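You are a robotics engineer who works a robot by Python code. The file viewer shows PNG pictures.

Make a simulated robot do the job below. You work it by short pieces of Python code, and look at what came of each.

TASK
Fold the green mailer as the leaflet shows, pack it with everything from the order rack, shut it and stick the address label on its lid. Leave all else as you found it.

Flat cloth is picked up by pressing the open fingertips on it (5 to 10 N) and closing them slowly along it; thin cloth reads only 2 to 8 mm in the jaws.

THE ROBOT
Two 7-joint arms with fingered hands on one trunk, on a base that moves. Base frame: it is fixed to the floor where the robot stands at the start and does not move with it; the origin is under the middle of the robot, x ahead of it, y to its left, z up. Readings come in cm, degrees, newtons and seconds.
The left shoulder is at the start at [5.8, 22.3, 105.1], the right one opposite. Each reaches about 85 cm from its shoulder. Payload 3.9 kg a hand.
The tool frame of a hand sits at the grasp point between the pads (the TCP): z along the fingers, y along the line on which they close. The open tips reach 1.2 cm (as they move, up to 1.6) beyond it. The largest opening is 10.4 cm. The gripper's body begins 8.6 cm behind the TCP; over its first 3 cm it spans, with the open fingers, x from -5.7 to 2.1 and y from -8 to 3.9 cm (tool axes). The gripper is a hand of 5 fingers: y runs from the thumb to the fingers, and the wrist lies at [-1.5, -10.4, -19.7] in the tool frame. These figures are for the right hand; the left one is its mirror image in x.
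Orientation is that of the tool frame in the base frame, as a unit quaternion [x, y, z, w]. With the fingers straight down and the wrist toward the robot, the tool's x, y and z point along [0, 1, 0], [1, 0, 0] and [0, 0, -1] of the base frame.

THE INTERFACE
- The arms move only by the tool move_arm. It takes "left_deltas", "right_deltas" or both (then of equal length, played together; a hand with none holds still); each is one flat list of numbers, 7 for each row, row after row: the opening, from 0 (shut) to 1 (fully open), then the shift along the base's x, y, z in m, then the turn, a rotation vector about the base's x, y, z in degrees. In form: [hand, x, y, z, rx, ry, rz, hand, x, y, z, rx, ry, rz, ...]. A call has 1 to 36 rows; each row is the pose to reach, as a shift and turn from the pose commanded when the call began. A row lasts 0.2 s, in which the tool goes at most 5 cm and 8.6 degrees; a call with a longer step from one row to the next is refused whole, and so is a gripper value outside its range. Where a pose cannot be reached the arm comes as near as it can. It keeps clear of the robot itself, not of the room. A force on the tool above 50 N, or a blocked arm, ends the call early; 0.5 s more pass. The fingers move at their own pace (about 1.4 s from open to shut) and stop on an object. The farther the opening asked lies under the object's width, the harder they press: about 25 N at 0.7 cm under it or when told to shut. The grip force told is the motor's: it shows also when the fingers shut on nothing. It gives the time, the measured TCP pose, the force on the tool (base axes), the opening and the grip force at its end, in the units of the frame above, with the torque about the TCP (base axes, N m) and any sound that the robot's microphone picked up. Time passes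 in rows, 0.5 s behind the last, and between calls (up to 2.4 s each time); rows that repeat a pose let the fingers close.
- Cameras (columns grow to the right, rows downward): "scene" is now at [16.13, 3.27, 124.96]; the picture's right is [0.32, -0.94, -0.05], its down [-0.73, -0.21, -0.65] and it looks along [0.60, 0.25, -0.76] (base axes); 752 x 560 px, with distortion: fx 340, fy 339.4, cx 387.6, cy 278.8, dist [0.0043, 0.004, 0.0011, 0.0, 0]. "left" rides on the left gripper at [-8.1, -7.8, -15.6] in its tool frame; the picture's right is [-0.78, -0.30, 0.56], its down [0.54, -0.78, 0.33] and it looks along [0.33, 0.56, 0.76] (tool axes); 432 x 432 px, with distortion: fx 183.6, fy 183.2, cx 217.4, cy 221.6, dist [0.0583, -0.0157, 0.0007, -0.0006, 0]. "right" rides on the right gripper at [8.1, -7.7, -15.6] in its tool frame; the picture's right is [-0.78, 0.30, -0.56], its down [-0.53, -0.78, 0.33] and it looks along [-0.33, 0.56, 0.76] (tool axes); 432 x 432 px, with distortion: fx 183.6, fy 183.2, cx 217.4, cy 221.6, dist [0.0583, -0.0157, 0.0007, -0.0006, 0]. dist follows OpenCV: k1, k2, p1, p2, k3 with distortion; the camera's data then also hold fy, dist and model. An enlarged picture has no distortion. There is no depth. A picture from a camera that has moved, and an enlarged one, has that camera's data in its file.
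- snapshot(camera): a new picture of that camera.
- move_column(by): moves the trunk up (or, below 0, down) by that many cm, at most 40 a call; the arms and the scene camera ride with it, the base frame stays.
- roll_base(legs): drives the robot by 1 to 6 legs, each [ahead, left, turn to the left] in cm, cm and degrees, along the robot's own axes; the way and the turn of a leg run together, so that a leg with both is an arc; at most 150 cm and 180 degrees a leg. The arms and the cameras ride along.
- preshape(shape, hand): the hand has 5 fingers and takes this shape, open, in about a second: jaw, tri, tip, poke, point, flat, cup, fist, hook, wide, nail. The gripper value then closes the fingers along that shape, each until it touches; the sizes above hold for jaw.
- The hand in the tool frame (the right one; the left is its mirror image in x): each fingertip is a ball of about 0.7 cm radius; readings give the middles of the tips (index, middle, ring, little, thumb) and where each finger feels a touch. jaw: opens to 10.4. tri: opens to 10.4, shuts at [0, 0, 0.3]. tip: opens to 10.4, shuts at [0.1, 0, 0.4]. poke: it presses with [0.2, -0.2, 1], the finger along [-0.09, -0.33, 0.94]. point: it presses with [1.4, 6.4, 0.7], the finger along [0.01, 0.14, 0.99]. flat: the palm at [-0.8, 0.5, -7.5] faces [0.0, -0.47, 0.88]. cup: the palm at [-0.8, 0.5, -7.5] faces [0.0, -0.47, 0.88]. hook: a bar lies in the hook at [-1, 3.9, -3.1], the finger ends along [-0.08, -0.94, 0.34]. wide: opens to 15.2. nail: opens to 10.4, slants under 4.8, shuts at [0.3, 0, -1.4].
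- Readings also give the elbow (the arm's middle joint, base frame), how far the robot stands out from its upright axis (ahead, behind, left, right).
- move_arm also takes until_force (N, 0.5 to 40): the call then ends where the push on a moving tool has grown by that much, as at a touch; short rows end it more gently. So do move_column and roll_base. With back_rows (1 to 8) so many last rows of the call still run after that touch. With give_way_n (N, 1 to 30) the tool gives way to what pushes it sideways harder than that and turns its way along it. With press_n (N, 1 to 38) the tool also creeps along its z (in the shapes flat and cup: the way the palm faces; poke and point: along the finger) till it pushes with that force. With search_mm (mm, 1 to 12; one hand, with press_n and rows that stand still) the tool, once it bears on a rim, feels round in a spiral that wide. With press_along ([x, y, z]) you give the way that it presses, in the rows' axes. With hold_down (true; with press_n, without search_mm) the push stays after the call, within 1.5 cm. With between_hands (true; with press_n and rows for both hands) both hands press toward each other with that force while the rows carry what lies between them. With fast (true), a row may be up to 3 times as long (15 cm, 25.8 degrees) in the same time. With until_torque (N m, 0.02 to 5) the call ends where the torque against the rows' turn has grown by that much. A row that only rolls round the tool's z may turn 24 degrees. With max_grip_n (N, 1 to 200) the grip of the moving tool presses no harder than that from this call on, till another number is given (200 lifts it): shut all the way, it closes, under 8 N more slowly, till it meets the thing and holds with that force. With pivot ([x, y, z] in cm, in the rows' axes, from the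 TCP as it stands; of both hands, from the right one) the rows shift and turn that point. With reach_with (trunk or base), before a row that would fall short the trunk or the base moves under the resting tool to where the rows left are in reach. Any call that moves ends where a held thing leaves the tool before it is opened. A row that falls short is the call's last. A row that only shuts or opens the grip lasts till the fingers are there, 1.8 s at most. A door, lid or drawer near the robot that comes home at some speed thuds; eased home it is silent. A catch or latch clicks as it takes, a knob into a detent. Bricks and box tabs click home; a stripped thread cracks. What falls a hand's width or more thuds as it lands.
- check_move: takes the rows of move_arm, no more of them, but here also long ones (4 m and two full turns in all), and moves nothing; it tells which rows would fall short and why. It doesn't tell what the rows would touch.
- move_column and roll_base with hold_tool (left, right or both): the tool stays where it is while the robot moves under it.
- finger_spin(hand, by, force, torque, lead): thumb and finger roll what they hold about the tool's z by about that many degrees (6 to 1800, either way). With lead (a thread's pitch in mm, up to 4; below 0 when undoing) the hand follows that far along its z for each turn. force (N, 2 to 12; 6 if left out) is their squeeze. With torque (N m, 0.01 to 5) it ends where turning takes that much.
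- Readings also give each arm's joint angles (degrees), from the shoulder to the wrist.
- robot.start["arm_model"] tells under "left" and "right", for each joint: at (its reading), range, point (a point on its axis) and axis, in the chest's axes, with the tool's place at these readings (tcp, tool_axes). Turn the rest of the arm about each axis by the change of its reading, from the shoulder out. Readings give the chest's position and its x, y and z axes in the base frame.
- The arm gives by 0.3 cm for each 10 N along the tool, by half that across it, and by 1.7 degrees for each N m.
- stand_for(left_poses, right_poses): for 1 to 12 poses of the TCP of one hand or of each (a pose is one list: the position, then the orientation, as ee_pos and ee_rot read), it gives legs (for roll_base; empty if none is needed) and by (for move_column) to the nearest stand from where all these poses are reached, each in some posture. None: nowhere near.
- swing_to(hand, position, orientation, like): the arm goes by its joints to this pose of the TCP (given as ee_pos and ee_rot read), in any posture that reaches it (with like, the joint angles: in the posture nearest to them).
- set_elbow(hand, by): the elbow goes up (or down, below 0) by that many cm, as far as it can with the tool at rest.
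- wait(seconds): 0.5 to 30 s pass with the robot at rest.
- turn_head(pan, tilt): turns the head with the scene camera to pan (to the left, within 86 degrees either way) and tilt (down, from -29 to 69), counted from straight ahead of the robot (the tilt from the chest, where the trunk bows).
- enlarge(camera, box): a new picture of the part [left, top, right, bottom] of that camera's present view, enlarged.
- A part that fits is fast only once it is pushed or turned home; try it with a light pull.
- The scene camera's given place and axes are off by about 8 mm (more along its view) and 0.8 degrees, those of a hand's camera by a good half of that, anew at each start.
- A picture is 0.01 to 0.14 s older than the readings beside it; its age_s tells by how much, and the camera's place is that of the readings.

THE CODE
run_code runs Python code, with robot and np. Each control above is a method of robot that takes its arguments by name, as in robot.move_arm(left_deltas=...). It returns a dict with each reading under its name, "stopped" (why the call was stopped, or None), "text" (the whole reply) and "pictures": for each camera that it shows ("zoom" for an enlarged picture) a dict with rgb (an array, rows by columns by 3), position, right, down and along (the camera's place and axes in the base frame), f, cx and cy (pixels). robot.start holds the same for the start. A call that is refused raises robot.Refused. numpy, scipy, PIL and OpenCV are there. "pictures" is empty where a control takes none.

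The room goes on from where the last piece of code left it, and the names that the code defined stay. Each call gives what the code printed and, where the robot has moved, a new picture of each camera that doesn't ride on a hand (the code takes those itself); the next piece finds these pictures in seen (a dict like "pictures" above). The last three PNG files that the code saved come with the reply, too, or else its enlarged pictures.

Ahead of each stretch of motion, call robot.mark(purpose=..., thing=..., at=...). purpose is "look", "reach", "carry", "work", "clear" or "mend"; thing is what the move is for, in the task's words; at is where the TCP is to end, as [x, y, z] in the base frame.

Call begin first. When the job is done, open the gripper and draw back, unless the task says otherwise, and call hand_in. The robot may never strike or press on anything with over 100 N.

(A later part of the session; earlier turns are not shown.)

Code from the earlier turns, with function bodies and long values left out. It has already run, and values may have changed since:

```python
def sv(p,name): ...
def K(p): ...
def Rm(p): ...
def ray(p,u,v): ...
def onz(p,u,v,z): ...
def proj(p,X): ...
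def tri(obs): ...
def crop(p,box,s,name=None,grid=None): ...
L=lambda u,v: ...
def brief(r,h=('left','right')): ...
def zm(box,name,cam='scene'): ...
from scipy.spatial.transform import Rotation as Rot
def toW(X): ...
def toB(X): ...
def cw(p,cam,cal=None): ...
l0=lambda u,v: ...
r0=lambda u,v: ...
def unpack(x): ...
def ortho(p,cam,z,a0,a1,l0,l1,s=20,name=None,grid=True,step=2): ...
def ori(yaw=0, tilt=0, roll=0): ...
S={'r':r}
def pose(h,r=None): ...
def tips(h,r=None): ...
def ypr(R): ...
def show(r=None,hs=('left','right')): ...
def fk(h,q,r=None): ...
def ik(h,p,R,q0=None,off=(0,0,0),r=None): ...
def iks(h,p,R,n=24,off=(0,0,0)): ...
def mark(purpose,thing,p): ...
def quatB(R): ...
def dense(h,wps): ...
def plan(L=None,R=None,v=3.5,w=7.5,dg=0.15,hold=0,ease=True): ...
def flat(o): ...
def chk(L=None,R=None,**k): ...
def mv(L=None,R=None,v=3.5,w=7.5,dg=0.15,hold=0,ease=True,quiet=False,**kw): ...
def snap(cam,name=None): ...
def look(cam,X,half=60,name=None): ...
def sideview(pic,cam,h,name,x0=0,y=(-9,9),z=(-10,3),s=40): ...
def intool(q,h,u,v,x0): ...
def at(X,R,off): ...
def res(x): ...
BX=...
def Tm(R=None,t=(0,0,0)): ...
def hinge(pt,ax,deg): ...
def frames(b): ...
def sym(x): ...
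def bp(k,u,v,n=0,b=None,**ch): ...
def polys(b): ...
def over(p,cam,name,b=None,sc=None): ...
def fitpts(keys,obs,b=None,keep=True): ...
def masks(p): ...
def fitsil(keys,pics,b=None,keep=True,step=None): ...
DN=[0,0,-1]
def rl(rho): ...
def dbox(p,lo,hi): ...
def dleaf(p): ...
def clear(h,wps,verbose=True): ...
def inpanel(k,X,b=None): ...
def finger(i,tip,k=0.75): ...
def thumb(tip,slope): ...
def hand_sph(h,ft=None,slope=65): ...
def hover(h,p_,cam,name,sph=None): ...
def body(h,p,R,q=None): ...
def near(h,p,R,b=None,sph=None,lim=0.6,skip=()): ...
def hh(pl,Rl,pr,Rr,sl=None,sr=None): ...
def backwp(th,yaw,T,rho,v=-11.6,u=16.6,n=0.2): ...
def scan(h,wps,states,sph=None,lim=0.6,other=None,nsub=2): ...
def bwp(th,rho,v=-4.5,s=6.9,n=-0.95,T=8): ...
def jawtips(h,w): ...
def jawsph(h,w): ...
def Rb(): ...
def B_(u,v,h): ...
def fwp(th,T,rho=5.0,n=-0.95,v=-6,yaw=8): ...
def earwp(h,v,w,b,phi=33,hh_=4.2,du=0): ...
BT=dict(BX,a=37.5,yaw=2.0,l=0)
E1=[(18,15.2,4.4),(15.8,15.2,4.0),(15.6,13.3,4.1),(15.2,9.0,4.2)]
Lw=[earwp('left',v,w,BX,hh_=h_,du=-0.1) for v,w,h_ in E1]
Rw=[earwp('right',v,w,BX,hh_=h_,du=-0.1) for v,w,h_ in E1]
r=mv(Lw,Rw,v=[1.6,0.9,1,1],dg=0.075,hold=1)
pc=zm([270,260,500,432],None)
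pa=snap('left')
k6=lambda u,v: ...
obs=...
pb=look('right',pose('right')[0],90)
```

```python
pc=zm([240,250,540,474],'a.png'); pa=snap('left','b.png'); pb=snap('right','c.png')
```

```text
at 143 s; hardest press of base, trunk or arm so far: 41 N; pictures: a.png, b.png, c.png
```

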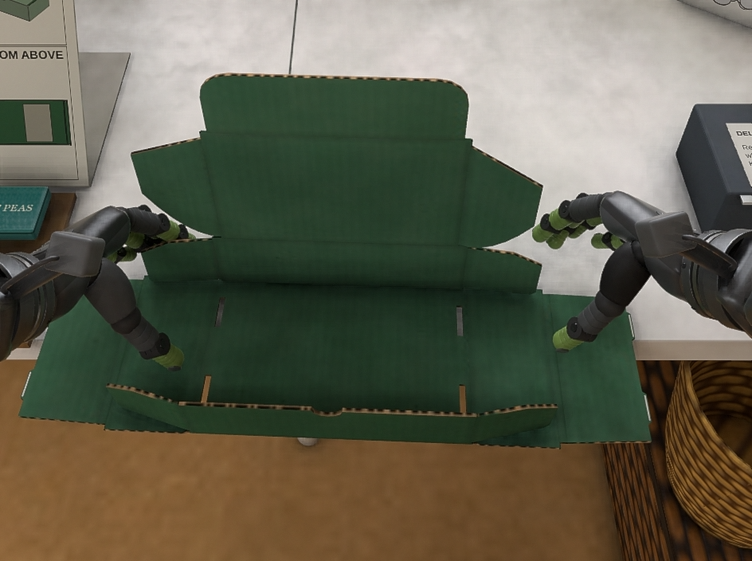

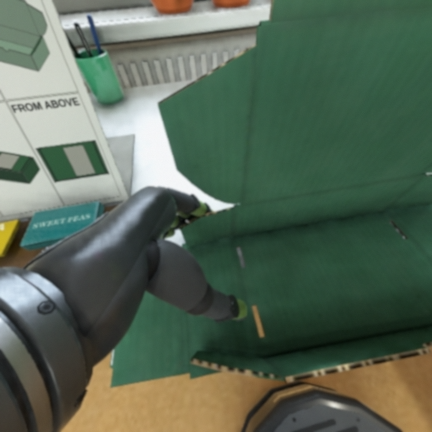

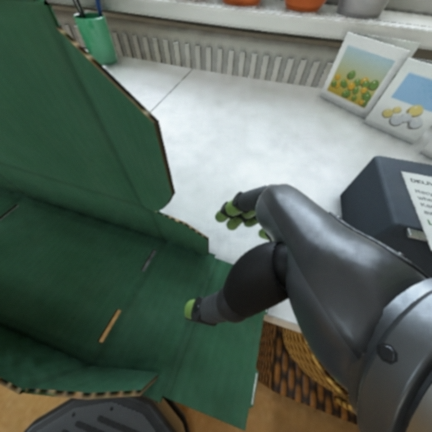

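```python
S['r']=robot.wait(seconds=0.5); show(); print(tips('right'),tips('left'))
pc=zm([240,250,540,474],None)
obs=[(pc,'scene','base',(3.5,10.13),(219,313)),(pc,'scene','base',(3.5,-10.13),(460,321)),(pc,'scene','WL',(23.5,15.28),(132,153)),(pc,'scene','WR',(23.5,-15.28),(543,185)),(pc,'scene','lid',(26.25,9.78),(200,131)),(pc,'scene','lid',(26.25,-9.78),(472,139)),
(pc,'scene','BL',(11.35,16.7),(141,252)),(pc,'scene','BR',(11.35,-16.7),(542,264)),(pc,'scene','FL',(-11.35,16.7),(107,384)),(pc,'scene','FR',(-11.35,-16.7),(558,405)),(pc,'scene','F',(-12,0),(326,413)),(pc,'scene','F',(-13.15,10.55),(183,402)),(pc,'scene','F',(-13.15,-10.55),(474,413)),(pc,'scene','OL',(-6.85,17.4),(104,428)),(pc,'scene','IL',(-6.08,24.28),(20,415)),(pc,'scene','IR',(-6.08,-24.28),(650,441)),(pc,'scene','OR',(6.85,-17.4),(542,290))]
fitpts(['a','l','yaw','F','B','FL','FR','BL','BR','WR'],obs,dict(BX,z=73.7,pitch=0,roll=0,a=34.5,yaw=-3)); BX.update(z=73.7,pitch=0,roll=0); over(pc,'scene','a.png')
look('scene',B_(0,-14,2),45,'b.png'); look('right',B_(6,-13,0),45,'c.png');
```

```text
t=143.8 stopped=None
 left: p [37.18 15.34 77.78] ytr [  4.51  -0.18 -32.82] F [-0.28 -0.23 -0.3 ] w 8.91 g 0.0 q [9.3, 28.8, -17.8, 104.2, 38.2, -53.7, 36.7] el [-2.23 37.35 89.75]
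 right: p [ 38.02 -15.63  77.92] ytr [-1.11 -0.47 33.24] F [0.76 0.09 1.2 ] w 9.09 g 0.2 q [39.5, 52.1, -65.9, 101.3, 40.3, -31.0, 69.1] el [  6.01 -47.34 101.48]
   left_mean force : [-0.29, -0.04, 0.37]
   right_mean force : [0.22, -0.19, -0.42]
   hardest press of base, trunk or arm so far : 41 N
[[ 43.18 -14.96  77.85]
 [ 43.14 -16.4   76.91]
 [ 43.21 -18.07  76.38]
 [ 43.02 -20.13  76.81]
 [ 32.76 -15.38  77.62]] [[42.43 15.02 77.79]
 [42.32 16.45 76.83]
 [42.22 18.06 76.14]
 [41.99 20.19 76.77]
 [32.   14.74 77.55]]
{'a': 34.11, 'l': 2.26, 'yaw': -2.91, 'F': 84.44, 'B': 89.28, 'FL': 15.41, 'FR': 13.25, 'BL': 6.5, 'BR': 4.46, 'WR': 18.63} res [ 2. -1. -1. -0. -1. -0.  0.  0. -1. -0.  0.  0.  1.  0. -0.  0.  0.  0. -1.  0.  1. -0. -5. -1.  3.  0.  0.  1. -1.  0.  1.  1. -0. -1.]
at 144 s; hardest press of base, trunk or arm so far: 41 N; pictures: scene, a.png, b.png, c.png
```

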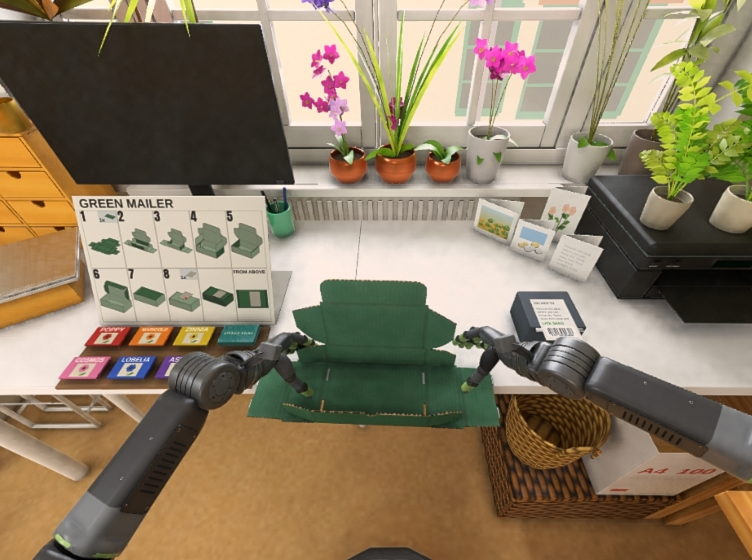

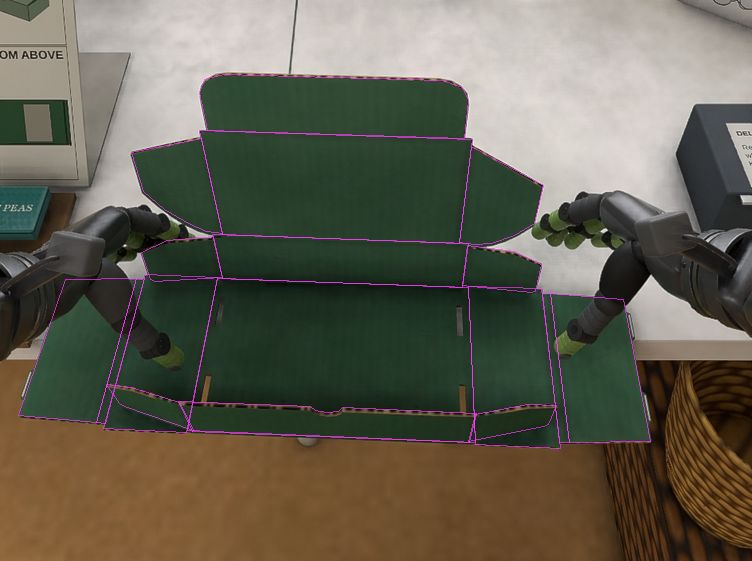

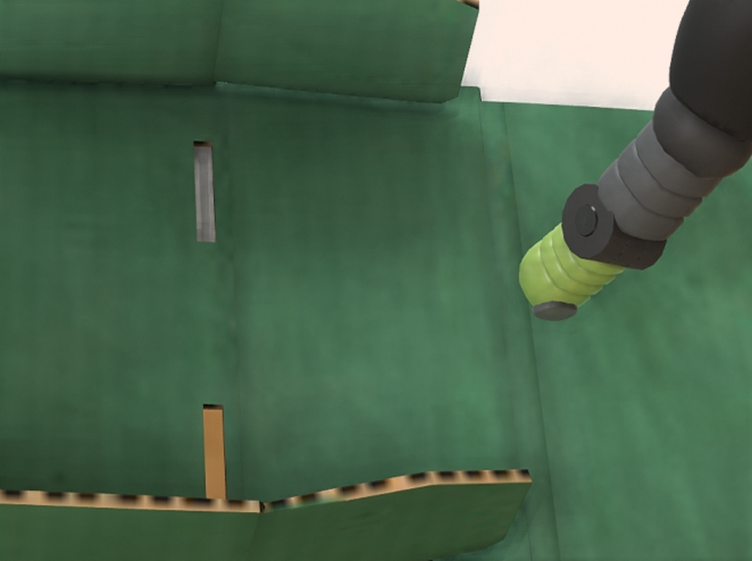

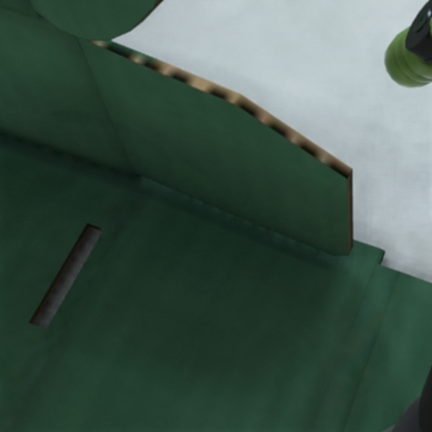

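```python
pl,Rl0=pose('left'); pr,Rr0=pose('right')
Rp=Rb()*ori(0,3); PP=bp('F',-6.72-3.9,-3.2,0.1); print(PP)
Rw=[(pr+[0,-2.5,2.5],),((32,-15,86),Rot.from_rotvec([15,0,0],degrees=True)*ori(0,5),0.4),(PP+[0,-2,6.5],Rp,0.28),(PP+[0,0,4],Rp),(PP,Rp)]
Lw=[(pl+[1.2,0.3,0],),(pl+[1.5,4,2.5],),(pl+[1.5,5,5],None,0.8)]
scan('right',Rw,[BX]*5,jawsph('right',5),lim=1.2); scan('left',Lw,[BX]*3,jawsph('left',9),lim=1.0); chk(Lw,Rw)
```

```text
[26.96 -0.58 77.59]
0.5 [ 38.  -16.9  79.2]   (6.8, 'palm', 'dispenser')  | 
1.0 [ 38.  -18.1  80.4] [ 43  57 -66 104  47 -31  66]  (6.5, 'palm', 'dispenser')  | 
1.5 [ 35.  -16.6  83.2]   (11.4, 'palm', 'label')  | 
2.0 [ 32. -15.  86.] [ 43  54 -65 128  23 -67  79]  (16.8, 'palm', 'label')  | 
2.5 [29.5 -8.8 85. ]   (17.7, 'palm', 'table')  | 
3.0 [27.  -2.6 84.1] [  48   21  -78  123   10 -105   83]  (17.9, 'palm', 'table')  | 
3.5 [27.  -1.6 82.8]   (16.7, 'palm', 'table')  | 
4.0 [27.  -0.6 81.6] [  46   18  -81  118    7 -102   85]  (15.6, 'palm', 'table')  | 
4.5 [27.  -0.6 79.6]   (13.7, 'palm', 'table')  | 
5.0 [27.  -0.6 77.6] [ 43  19 -84 113   3 -96  86]  (12.0, 'palm', 'table')  | 
0.5 [37.8 15.5 77.8]   (3.9, 'palm', 'rack')  | indextip/BL:0.9out middletip/BL:0.9out ringtip/BL:0.9out
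1.0 [38.4 15.6 77.8] [ 11  29 -18 101  40 -53  35]  (3.8, 'palm', 'rack')  | 
1.5 [38.5 17.5 79. ]   (4.2, 'palm', 'rack')  | 
2.0 [38.7 19.3 80.3] [ 12  34 -15 103  46 -55  33]  (5.3, 'palm', 'rack')  | 
2.5 [38.7 19.8 81.5]   (6.5, 'palm', 'rack')  | 
3.0 [38.7 20.3 82.8] [ 13  36 -13 105  48 -58  35]  (7.8, 'palm', 'rack')  | 
11 rows: every row is in reach
left fingertips at the last pose, as now bent (base frame): [[43.8, 65.9, 82.6], [43.2, 67.3, 81.7], [42.6, 68.8, 81.1], [41.9, 70.8, 81.6], [33.9, 62.7, 82.4]]
right fingertips at the last pose, as now bent (base frame): [[38.4, 43.0, 77.5], [38.8, 41.4, 77.5], [39.2, 39.7, 77.9], [39.3, 38.2, 79.5], [28.3, 39.9, 77.0]]
at 144 s; hardest press of base, trunk or arm so far: 41 N; pictures: scene
```

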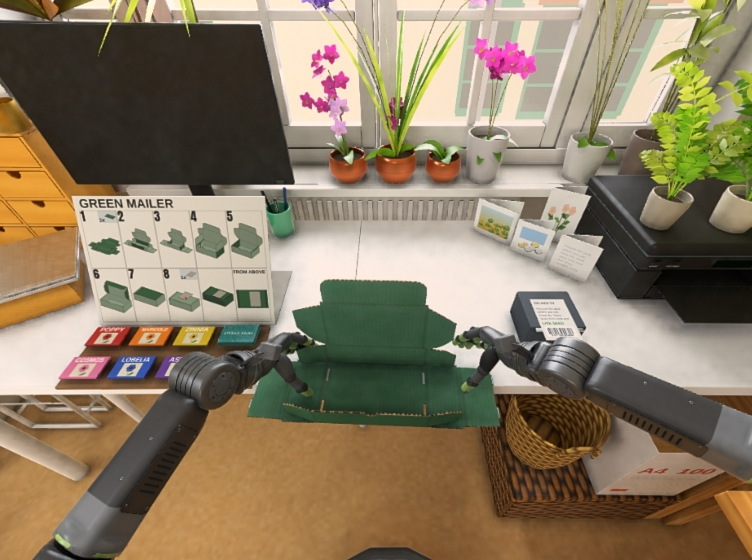

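```python
mark('mend','front wall of the green mailer',PP)
r=mv(Lw,Rw,v=[3,3.5,3.5,2,1.6])
pc=zm([240,250,540,474],None); pb=look('right',PP,90); over(pc,'scene','a.png'); over(pb,'right','b.png'); print(near('right',*pose('right'),lim=2.5))
```

```text
t=147.6 stopped=None
 left: p [38.59 20.5  82.65] ytr [  4.5   -0.21 -32.97] F [ 0.13 -0.25 -0.1 ] w 12.0 g 0.0 q [13.1, 35.8, -13.5, 105.4, 48.1, -58.3, 35.0] el [-0.61 40.65 92.18]
 right: p [26.99 -0.73 77.67] ytr [-3.12  2.86  0.07] F [ 0.6  -0.08 -0.2 ] w 4.26 g 0.1 q [42.4, 19.7, -82.6, 113.9, 2.9, -96.1, 85.6] el [ 12.38 -31.53  94.36]
   left joints allow a turn about the tool's z of : [180.0, -150.0]
   right joints allow a turn about the tool's z of : [30.0, -90.0]
   hardest press of base, trunk or arm so far : 41 N
thumbtip/F:1.8out thumb/F:2.0out middletip/F:2.1in indextip/F:2.3in ringtip/F:2.3in
at 148 s; hardest press of base, trunk or arm so far: 41 N; pictures: scene, a.png, b.png
```

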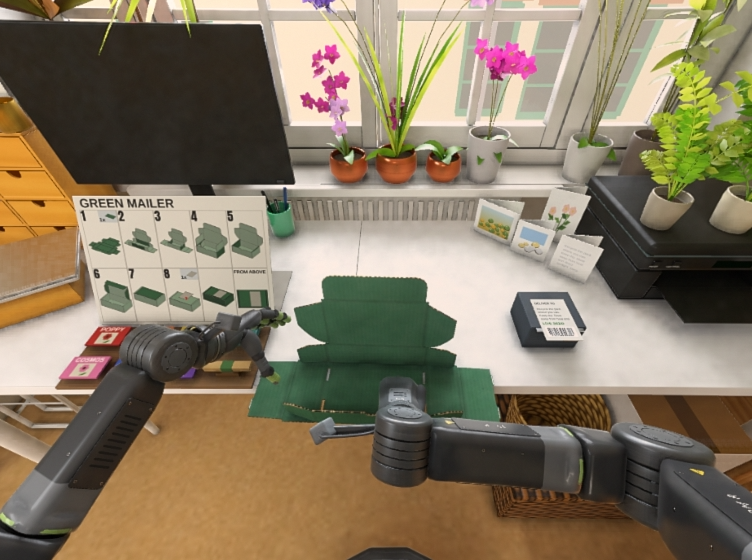

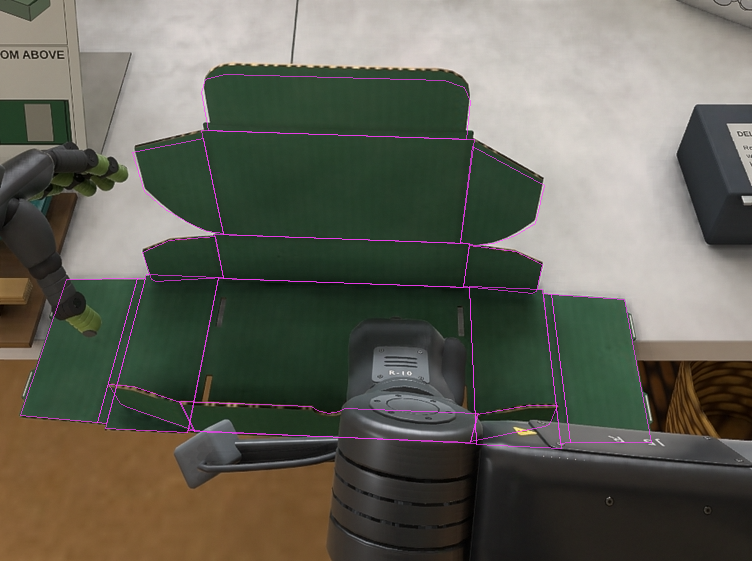

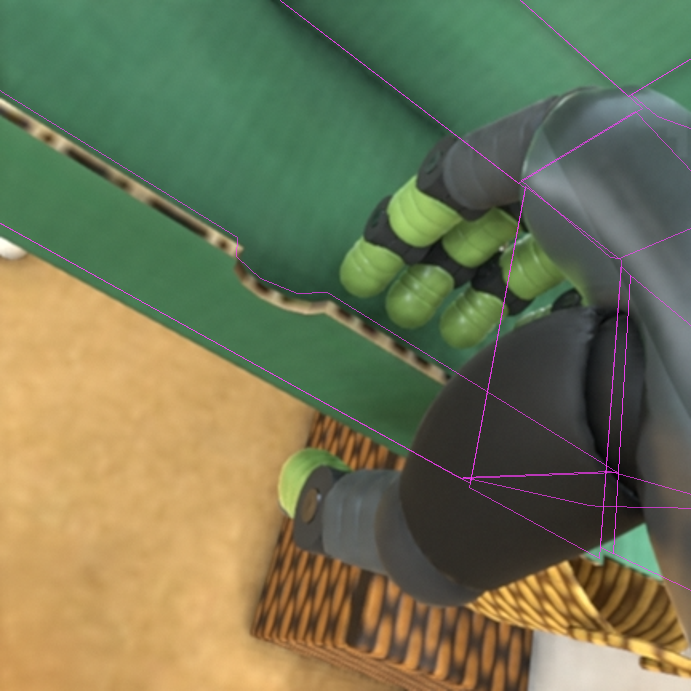

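```python
r=mv(R=[(None,None,0.0)],dg=0.1,hold=2,max_grip_n=10)
def boxmove(h,a,l,yaw,dz=0):
    p,R=pose(h); Rz=Rot.from_euler('z',yaw-BX['yaw'],degrees=True); t=Rz.apply(p-[BX['a'],BX['l'],0])+[a,l,dz]; return (t,Rz*R)
w_=boxmove('right',37.7,-2,0,0.05)
mark('mend','green mailer',w_[0])
r=mv(R=[w_],v=1.0)
pc=zm([240,240,540,464],None); fitsil(['a','l','yaw','B'],[(pc,'scene')],dict(BX,a=37.7,l=-2,yaw=0,B=87)); over(pc,'scene','a.png')
```

```text
t=150.8 stopped=None
 right: p [27.02 -0.73 77.7 ] ytr [-2.95  2.86  0.07] F [0.79 0.18 0.4 ] w 0.07 g 9.9 q [42.5, 19.8, -82.6, 113.9, 2.9, -96.1, 85.6] el [ 12.83 -32.02  94.29]
   left_mean force : [0.01, -0.08, -0.14]
   right_mean force : [-0.05, 0.05, 0.1]
   right_touch : [[0.6, 0.13, 0.36], [-1.2, -0.12, 0.34], [-2.63, -0.17, 0.03], None, [0.07, -0.32, 0.31]]
   right joints allow a turn about the tool's z of : [30.0, -90.0]
   hardest press of base, trunk or arm so far : 41 N
t=152.5 stopped=None
 right: p [30.54 -5.44 77.64] ytr [-0.24  2.84 -0.16] F [-0.15 -0.16 -0.2 ] w 0.01 g 9.5 q [44.4, 28.1, -79.3, 113.9, 7.5, -86.7, 80.1] el [ 12.61 -36.4   96.22]
   right_touch : [[0.71, 0.12, 0.43], [-1.09, -0.1, 0.42], [-2.68, -0.22, 0.14], None, [0.02, -0.29, 0.13]]
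   right joints allow a turn about the tool's z of : [40.0, -250.0]
   hardest press of base, trunk or arm so far : 41 N
{'a': 37.73, 'l': -2.37, 'yaw': -4.65, 'B': 85.01} 4203
at 153 s; hardest press of base, trunk or arm so far: 41 N; pictures: scene, a.png
```

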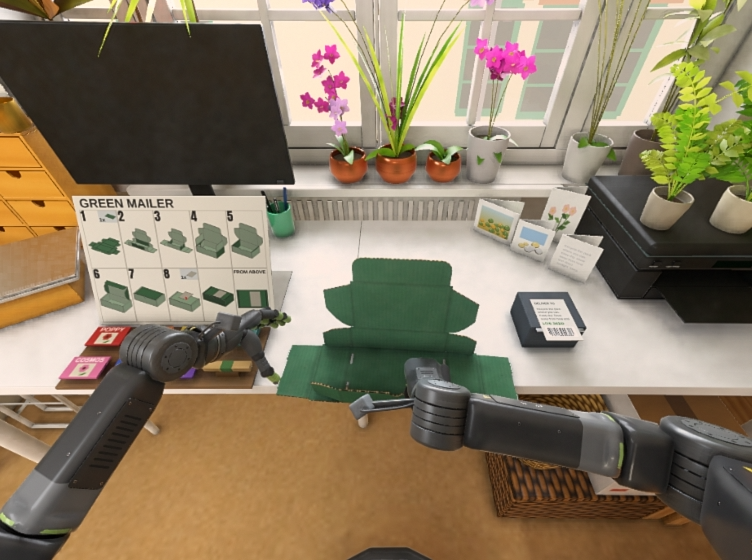

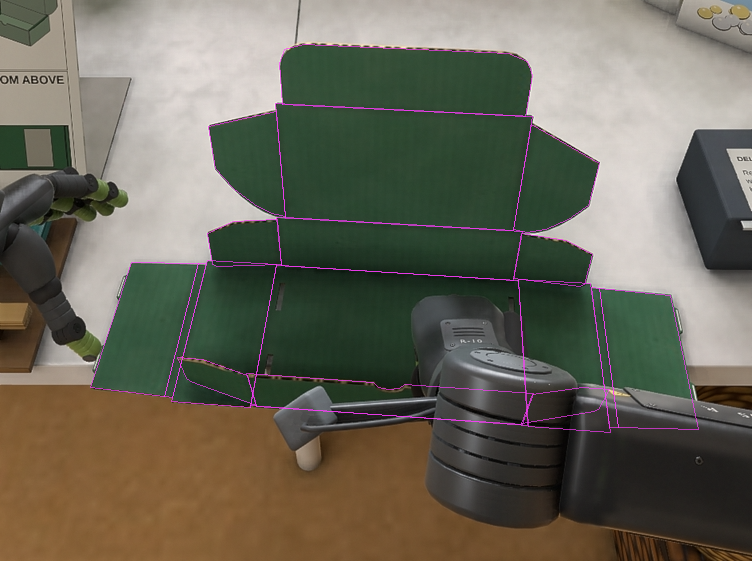

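```python
w_=boxmove('right',37.9,-2.2,0.3,0)
mark('mend','green mailer',w_[0])
r=mv(R=[w_],w=2.5,quiet=True)
r=mv(R=[(None,None,0.25)],dg=0.09,hold=1,max_grip_n=200,quiet=True)
pc=zm([240,240,540,464],None); fitsil(['a','l','yaw','B'],[(pc,'scene')],dict(BX,a=37.9,l=-2.2,yaw=0)); over(pc,'scene','a.png')
RH=Rb()*rl(6)*ori(88); PH=B_(0.4,-2.5,0.65); sh=jawsph('right',12.6)
print(near('right',PH,RH,dict(BX,FL=122,BL=122),sh,1.6))
pr=pose('right')[0]
Rw=[(pr+[0,0,5],),(B_(-4.5,-3,10.5),ori(40,0),0.55),(B_(-1,-2.5,8.5),RH,0.78),(PH+[0,0,3],RH,12.6/15.2),(PH+[0,0,0.5],RH)]
scan('right',Rw,[BX]*5,jawsph('right',10),lim=1.0)
E2=[(5,14.9,13.6),(15,14.85,11.6),(30,14.6,9.4),(45,14.1,7.3),(60,13.3,5.6),(75,12.4,4.4),(90,11.3,3.7),(105,10.2,3.7),(121,9.0,3.7)]
for al,v,w in E2:
    p,R,g=earwp('left',v,w,BX,phi=28,hh_=3.7); print(al,near('left',p,R,dict(BX,FL=max(al,15),BL=al,F=87,B=88),jawsph('left',w),0.6),hh(p,R,PH,RH,jawsph('left',w),sh))
```

```text
{'a': 38.23, 'l': -2.6, 'yaw': -2.9, 'B': 84.77} 3844
indextip/base:0.3in thumbtip/base:0.4in middletip/base:0.5in indextip/table:0.5 thumbtip/table:0.6 middletip/table:0.7 index/base:1.0in ringtip/base:1.0in middle/base:1.1in thumb/base:1.1in thumbtip/OR:1.2in index/table:1.2 ringtip/table:1.2 middle/table:1.3 thumb/table:1.3 middle/BL:1.6in
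0.5 [31.2 -5.7 80. ]   (12.8, 'palm', 'table')  | 
1.0 [31.2 -5.7 82.5] [ 50  31 -78 119  15 -87  75]  (15.3, 'palm', 'table')  | 
1.5 [32.4 -5.5 83.3]   (16.0, 'palm', 'table')  | 
2.0 [33.6 -5.4 84.2] [ 60  38 -78 112  43 -60  37]  (16.8, 'palm', 'table')  | 
2.5 [35.3 -5.2 83.2]   (15.8, 'palm', 'table')  | 
3.0 [37.1 -5.  82.2] [ 62  33 -77  91  82 -53 -38]  (14.7, 'palm', 'table')  | 
3.5 [37.8 -5.1 79.8]   (12.3, 'palm', 'table')  | 
4.0 [38.5 -5.1 77.4] [ 59  30 -77  82  84 -49 -46]  (9.9, 'palm', 'table')  | 
4.5 [38.5 -5.1 76.1]   (8.6, 'palm', 'table')  | 
5.0 [38.5 -5.1 74.9] [ 57  29 -78  79  84 -47 -49]  (7.4, 'palm', 'table')  | indextip/base:0.1in middletip/base:0.2in thumbtip/base:0.2in indextip/table:0.3 middletip/table:0.4 thumbtip/table:0.4 index/base:0.7in middle/base:0.8in ringtip/base:0.8in index/table:0.9 thumb/base:1.0in ringtip/table:1.0
5 index/BL:-0.1out thumb/FL:-0.0out indextip/BL:0.2out middle/BL:0.3out middletip/BL:0.3out (9.6, 'indextip', 'littletip')
15 thumb/FL:-0.4out thumbtip/FL:-0.1out index/BL:-0.1out indextip/BL:-0.1out middletip/BL:0.3out middle/BL:0.4out (9.4, 'indextip', 'littletip')
30 thumbtip/FL:-0.1out indextip/BL:-0.1out thumb/FL:-0.0out index/BL:0.1out (9.0, 'indextip', 'littletip')
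45 thumbtip/FL:-0.1out indextip/BL:-0.1out thumb/FL:0.2out index/BL:0.2out (8.2, 'indextip', 'middle2')
60 thumbtip/FL:-0.1out indextip/BL:-0.1out thumb/FL:0.2out index/BL:0.2out (7.2, 'indextip', 'middle2')
75 thumbtip/FL:-0.1out indextip/BL:-0.1out thumb/FL:0.2out index/BL:0.2out (6.2, 'indextip', 'middle2')
90 thumbtip/FL:-0.1out indextip/BL:-0.1out index/BL:0.1out thumb/FL:0.2out (5.0, 'indextip', 'middle2')
105 thumbtip/FL:-0.1out indextip/BL:-0.1out index/BL:-0.0out thumb/FL:0.1out (4.0, 'indextip', 'middle2')
121 index/BL:-0.1out thumbtip/FL:0.0out indextip/BL:-0.0out thumb/FL:0.1out (2.8, 'indextip', 'middle2')
at 156 s; hardest press of base, trunk or arm so far: 41 N; pictures: scene, a.png
```

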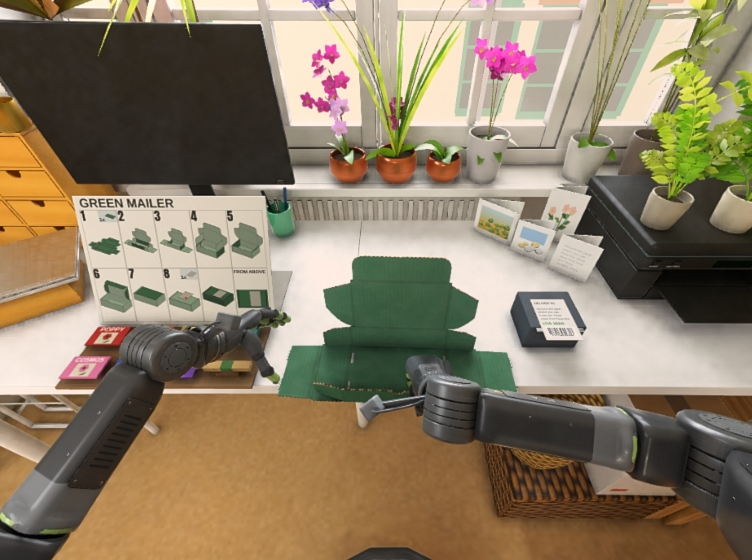

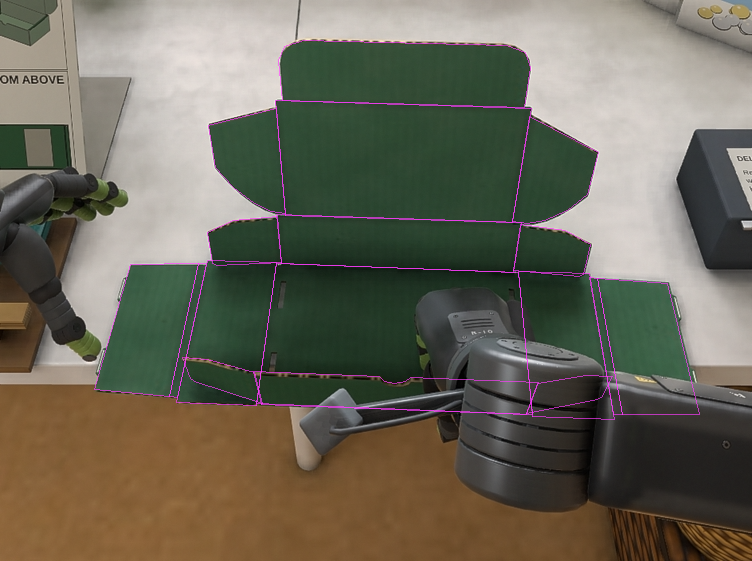

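```python
lw=lambda v,w,h_=3.7: earwp('left',v,w,BX,phi=28,hh_=h_,du=0.1)
Lw=[lw(21,14.5,7),lw(19.5,14.8,5),lw(18,14.8,3.9),lw(16.5,14.6),lw(14.9,14.2)]
scan('left',Lw,[BX]*5,jawsph('left',14.6),lim=0.8,nsub=1)
mark('reach','base panel and left ears of the green mailer',PH)
r=mv(Lw,Rw,v=[3,3.5,3.5,2.5,1.3],dg=0.12,quiet=True)
mark('work','hold the base panel down',PH)
r=mv(R=[(None,)],hold=3,press_n=16,press_along=DN,hold_down=True); show(hs=['left'])
pc=zm([250,250,520,452],None); pa=look('left',B_(0,12,3),110); over(pc,'scene','a.png'); over(pa,'left','b.png')
```

```text
1.0 [39.4 18.1 79.6] [ 17  33 -20 100  45 -58  29]  (5.4, 'palm', 'rack')  | 
2.0 [39.3 16.6 77.5] [ 16  30 -21  98  43 -55  29]  (4.0, 'palm', 'rack')  | 
3.0 [39.2 15.1 76.4] [ 16  28 -22  97  40 -54  30]  (4.1, 'palm', 'rack')  | 
4.0 [39.2 13.6 76.3] [ 16  27 -23  97  38 -55  31]  (5.2, 'palm', 'rack')  | index/BL:0.5out thumb/FL:0.7out
5.0 [39.1 12.1 76.4] [ 16  25 -24  98  35 -56  33]  (6.3, 'palm', 'table')  | thumb/FL:-0.1out index/BL:0.2out indextip/BL:0.6out middle/BL:0.8out
t=162.1 stopped=None
 right: p [38.6  -5.03 74.03] ytr [85.18  0.82 -6.54] F [-2.63 -2.87 17.  ] w 12.72 g 0.1 q [60.2, 29.1, -84.9, 77.7, 89.4, -41.4, -50.5] el [ 17.26 -36.75 102.61]
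   left_mean force : [0.02, 0.05, 0.2]
   right_mean force : [-0.62, -1.6, 7.19]
   right_still pressing with : 16
   right_touch : [[0.72, 6.85, 0.24], [-0.69, 7.25, 0.35], None, None, [0.25, -7.15, 0.16]]
   right joints allow a turn about the tool's z of : [180.0, -120.0]
   hardest press of base, trunk or arm so far : 41 N
t=162.1 stopped=None
 left: p [39.03 12.12 76.3 ] ytr [ -0.7    0.28 -28.21] F [ 0.69 -0.83  0.2 ] w 14.21 g 1.6 q [15.9, 25.0, -24.1, 98.2, 34.7, -55.2, 33.2] el [ 1.35 35.1  89.32]
   left_mean force : [0.02, 0.05, 0.2]
   right_mean force : [-0.62, -1.6, 7.19]
   right_still pressing with : 16
   right_touch : [[0.72, 6.85, 0.24], [-0.69, 7.25, 0.35], None, None, [0.25, -7.15, 0.16]]
   right joints allow a turn about the tool's z of : [180.0, -120.0]
   hardest press of base, trunk or arm so far : 41 N
at 162 s; hardest press of base, trunk or arm so far: 41 N; pictures: scene, a.png, b.png
```

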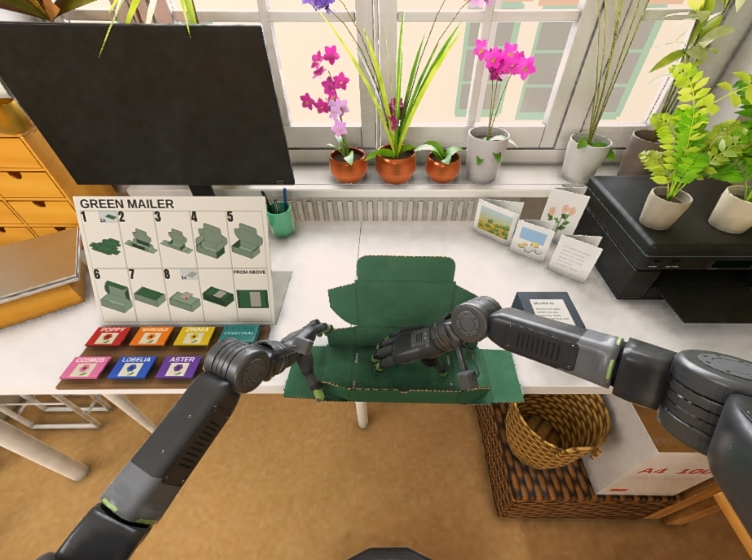

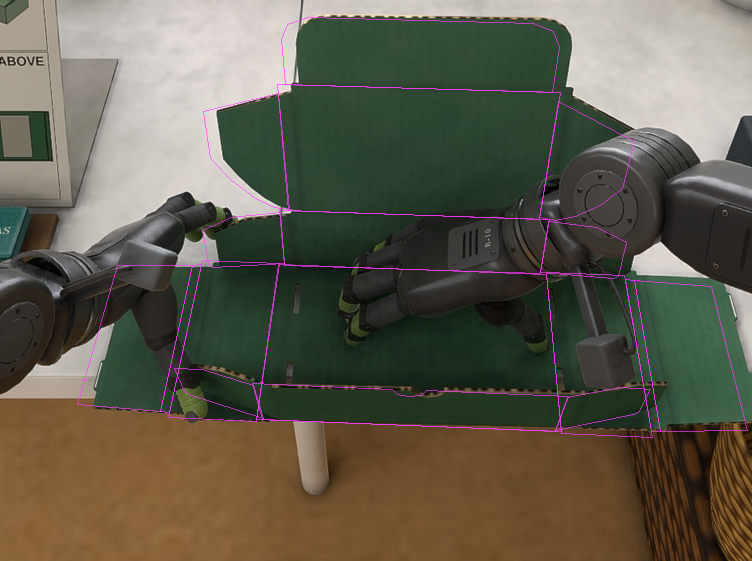

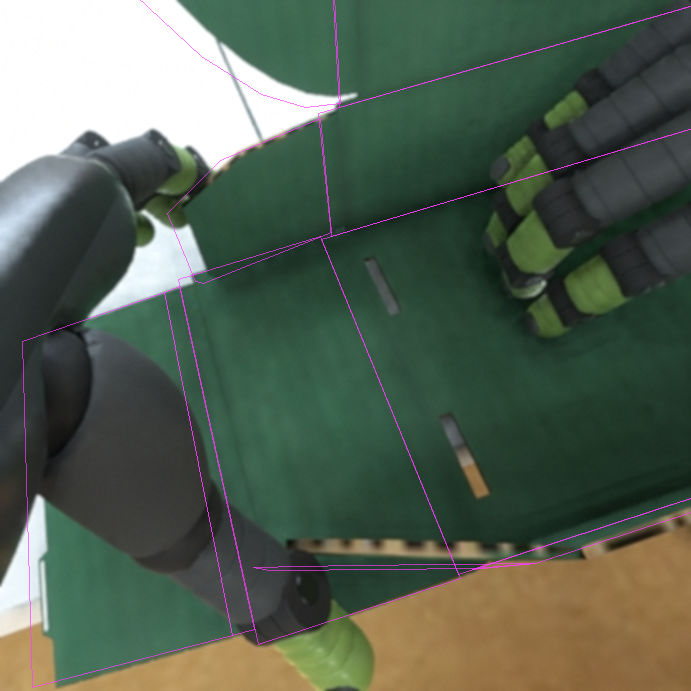

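```python
fitsil(['a','l','yaw','B'],[(pc,'scene')],dict(BX,l=-3.5,yaw=-1.5))
fitpts(['F','FL'],[(pc,'scene','FL',(-11.35,16.7),(199,366)),(pc,'scene','F',(-12,0),(420,395)),(pa,'left','FL',(-11.35,16.7),k6(288,545))])
over(pc,'scene','a.png'); over(pa,'left','b.png'); print(S['r']['left_fingertips']); print([inpanel('base',t).round(1) for t in tips('left')],[inpanel('base',t).round(1) for t in tips('right')])
pz=look('scene',B_(-5,15,4),30); hover('left',pz,'scene','c.png',jawsph('left',14.2))
p,R=pose('left'); print(R.inv().apply(tri([(cw(pa,'left'),*k6(312,590)),(cw(pc,'scene'),187,381)])[0]-p))
```

```text
{'a': 38.49, 'l': -3.7, 'yaw': -1.88, 'B': 85.03} 2917
{'F': 83.42, 'FL': 17.75} res [-6.  0.  7. -1.  8. -1.]
[[-0.65, 7.72, -0.91], [1.12, 7.8, -0.97], [2.8, 7.85, -1.16], [4.44, 7.4, -3.35], [-0.05, -7.81, -1.01]]
[array([ 7.7, 15.8,  3.7]), array([ 7.8, 17.4,  3. ]), array([ 7.8, 19. ,  2.3]), array([ 7.3, 21.5,  3.5]), array([-7.8, 16.1,  3.5])] [array([-0.1,  5.6,  0.8]), array([1.6, 5.6, 0.8]), array([3.3, 5.6, 1.4]), array([4.4, 5.2, 3.6]), array([-0.3, -8.4,  0.7])]
[-0.31 -6.43 -2.36]
at 162 s; hardest press of base, trunk or arm so far: 41 N; pictures: a.png, b.png, c.png
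```

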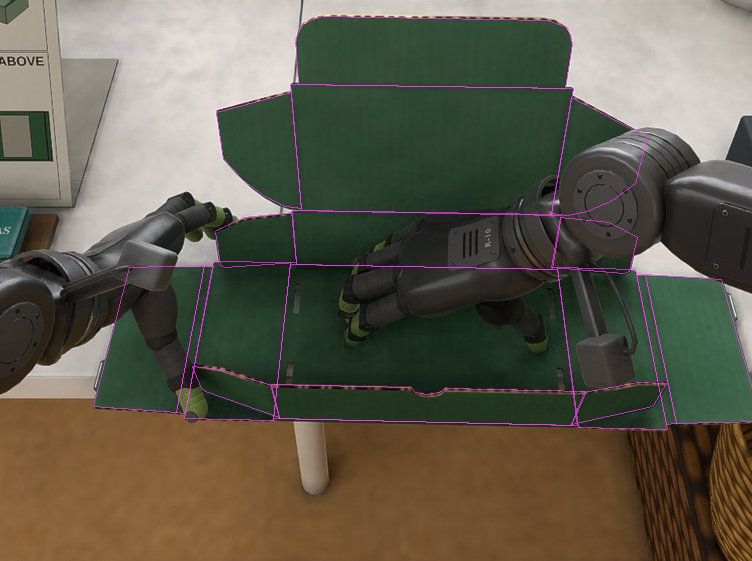

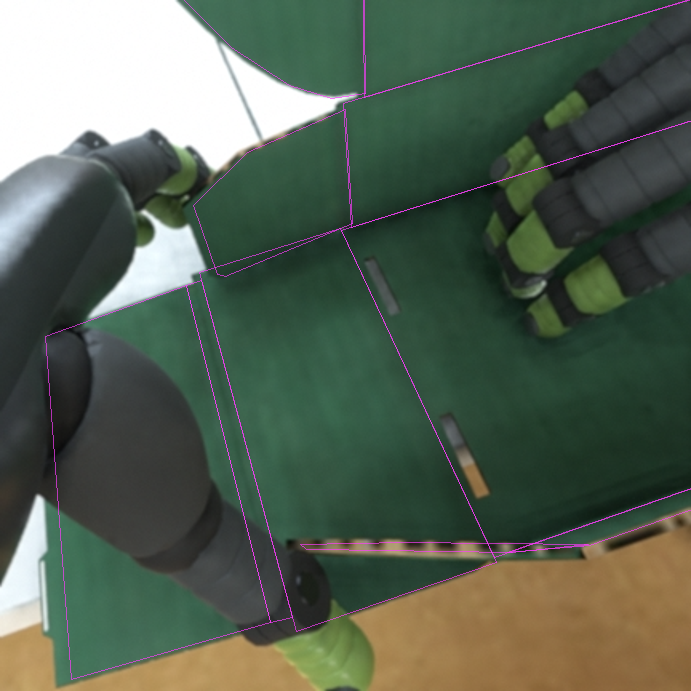

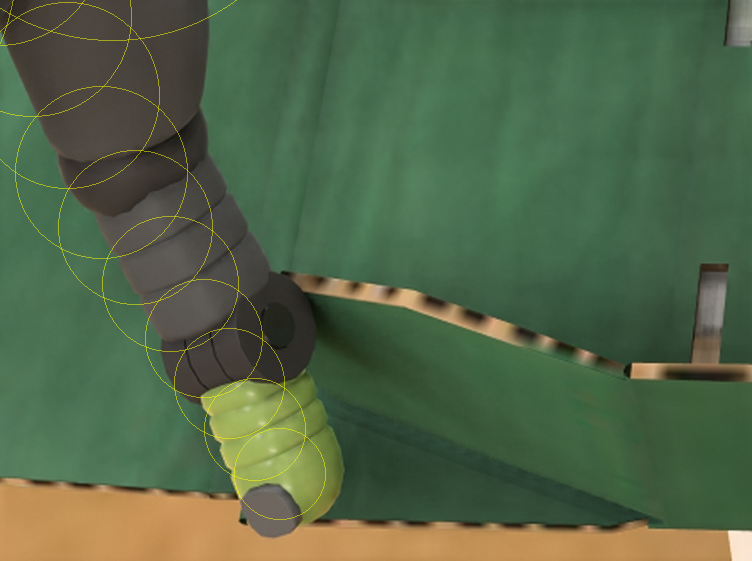

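```python
lw=lambda v,w,h_,phi,du=0.1: earwp('left',v,w,BX,phi=phi,hh_=h_,du=du)
E3=[(6,(15.6,14.3,4.3,14,-0.2)),(8,(14.4,13.8,4.3,13,-0.2)),(17,(14.4,11.6,4.1,14,0)),(32,(14.3,9.2,3.9,17,0)),(47,(13.9,7.1,3.8,21,0)),(61,(13.2,5.5,3.7,25,0))]
Lw=[lw(*e) for _,e in E3]
for (al,e),w_ in zip(E3,Lw): print(al,near('left',w_[0],w_[1],dict(BX,FL=max(al,17),BL=al,F=87,B=87),jawsph('left',e[1]),0.8))
mark('work','fold the left corner ears in',Lw[-1][0])
r=mv(Lw,v=0.6,w=5,dg=0.05,hold=3); print([inpanel('base',t).round(1) for t in tips('left')])
pc=zm([250,250,520,452],None); pa=look('left',B_(0,12,3),110); BX.update(FL=60,BL=60); over(pc,'scene','a.png'); over(pa,'left','b.png'); over(look('right',B_(0,12,3),70),'right','c.png')
```

```text
6 index/BL:0.1out indextip/BL:0.4out middle/BL:0.6out middletip/BL:0.6out
8 index/BL:-0.2out thumb/FL:0.1out indextip/BL:0.1out middle/BL:0.3out middletip/BL:0.3out
17 thumb/FL:-0.5out thumbtip/FL:-0.2out index/BL:-0.2out indextip/BL:-0.1out middletip/BL:0.3out middle/BL:0.4out
32 thumb/FL:-0.2out thumbtip/FL:-0.2out indextip/BL:-0.2out index/BL:-0.1out middletip/BL:0.6out
47 thumbtip/FL:-0.2out indextip/BL:-0.2out thumb/FL:0.0out index/BL:0.1out
61 thumbtip/FL:-0.2out indextip/BL:-0.2out thumb/FL:0.1out index/BL:0.1out
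t=166.6 stopped=None
 left: p [39.35 10.27 77.73] ytr [  3.45   0.17 -24.83] F [ 7.45  6.44 -0.3 ] w 4.18 g 0.0 q [16.9, 20.6, -25.1, 101.8, 23.3, -62.2, 40.7] el [ 1.61 32.7  88.53]
   left_mean force : [4.03, 5.85, 1.61]
   left_touch : [[-0.67, 3.05, 0.52], [1.11, 2.51, 0.44], None, None, None]
   right_mean force : [-3.43, -4.19, 16.81]
   right_still pressing with : 16
   right_touch : [None, [-0.37, 7.41, 0.42], None, [-5.18, 4.48, -5.44], [-0.02, -7.18, 0.12]]
   left joints allow a turn about the tool's z of : [190.0, -90.0]
   hardest press of base, trunk or arm so far : 41 N
[array([ 3.8, 13.7,  3.9]), array([ 3.5, 15.1,  3.3]), array([ 3.9, 16.8,  2.9]), array([ 3.7, 18.6,  3.3]), array([-0.5, 13.9,  4.2])]
at 167 s; hardest press of base, trunk or arm so far: 41 N; pictures: scene, a.png, b.png, c.png
```

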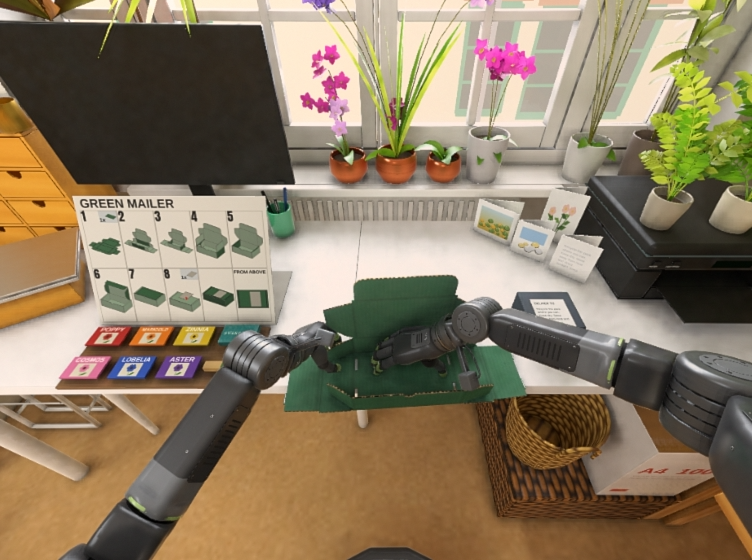

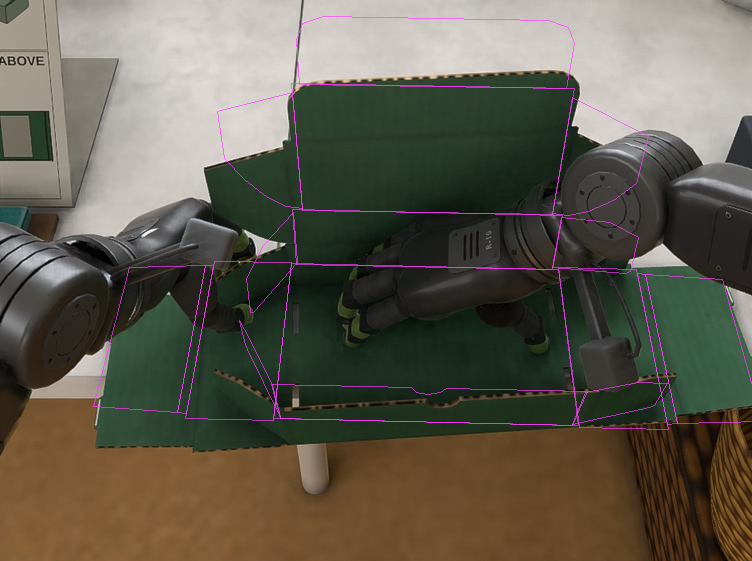

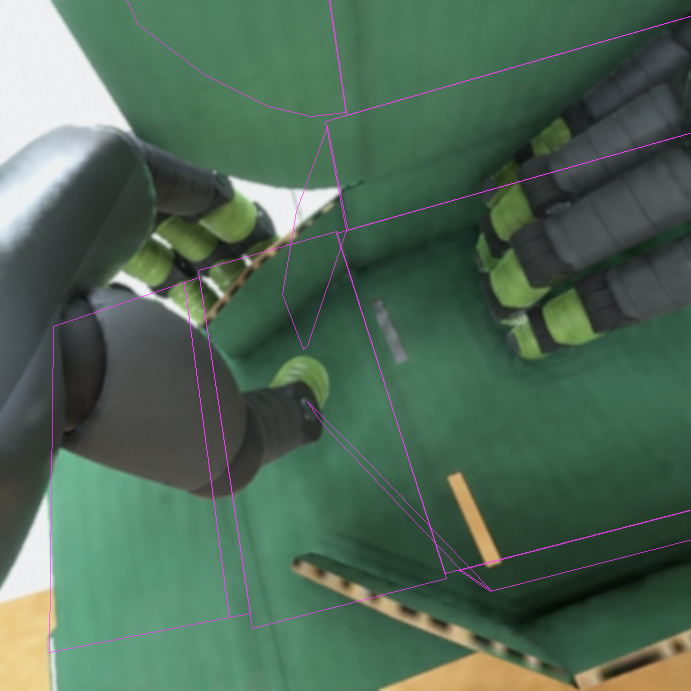

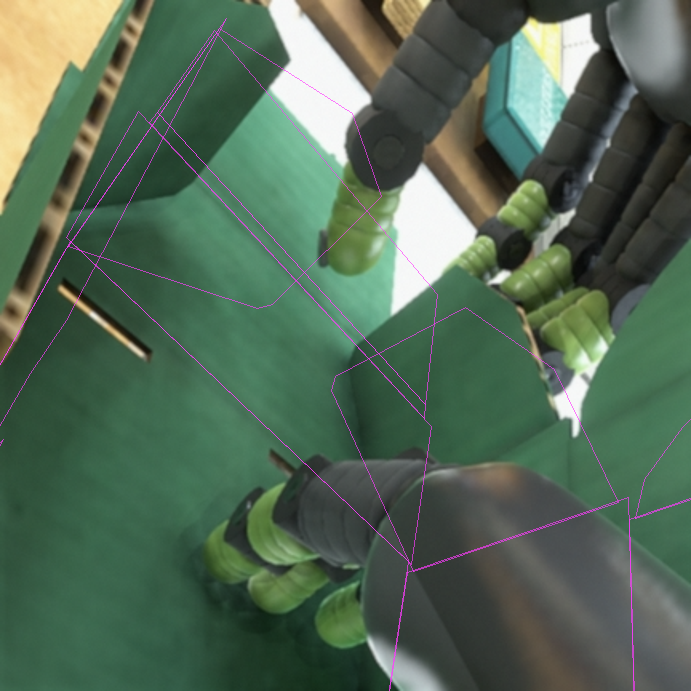

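```python
pl,Rl0=pose('left')
mark('mend','left corner ears of the green mailer',pl+[2.6,0.8,0])
r=mv([(pl+[2.6,0.8,0],)],v=0.9,hold=1); show(hs=['right'])
pc=zm([250,250,520,452],'a.png'); pa=look('left',B_(0,12,3),110,'b.png'); pb=look('right',B_(0,12,3),70,'c.png')
```

```text
t=167.6 stopped=stopped in row 1 (left hand): the held thing left the tool; the commanded pose is now the measured one
 left: p [39.33 10.24 77.95] ytr [  3.47   0.24 -24.92] F [3.57 2.17 0.5 ] w 5.65 g 0.0 q [16.8, 20.5, -25.1, 101.8, 23.3, -62.2, 40.8] el [ 1.61 32.7  88.53]
   left_touch : [[-0.74, 3.17, 0.51], None, None, None, None]
   right_still pressing with : 16
   right_touch : [None, [-0.73, 7.57, 0.41], None, [-5.27, 4.08, -5.38], [0.15, -7.35, 0.18]]
   left joints allow a turn about the tool's z of : [190.0, -90.0]
   hardest press of base, trunk or arm so far : 41 N
   stopped in row 1 (left hand) : the held thing left the tool; the commanded pose is now the measured one
t=167.6 stopped=stopped in row 1 (left hand): the held thing left the tool; the commanded pose is now the measured one
 right: p [38.38 -5.07 73.97] ytr [85.87  1.03 -6.45] F [-4.27 -3.11 16.9 ] w 12.52 g 0.0 q [60.2, 29.2, -84.8, 77.8, 89.7, -41.7, -51.2] el [ 17.44 -37.03 102.58]
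   left_touch : [[-0.74, 3.17, 0.51], None, None, None, None]
   right_still pressing with : 16
   right_touch : [None, [-0.73, 7.57, 0.41], None, [-5.27, 4.08, -5.38], [0.15, -7.35, 0.18]]
   left joints allow a turn about the tool's z of : [190.0, -90.0]
   hardest press of base, trunk or arm so far : 41 N
   stopped in row 1 (left hand) : the held thing left the tool; the commanded pose is now the measured one
at 168 s; hardest press of base, trunk or arm so far: 41 N; pictures: scene, a.png, b.png, c.png
```

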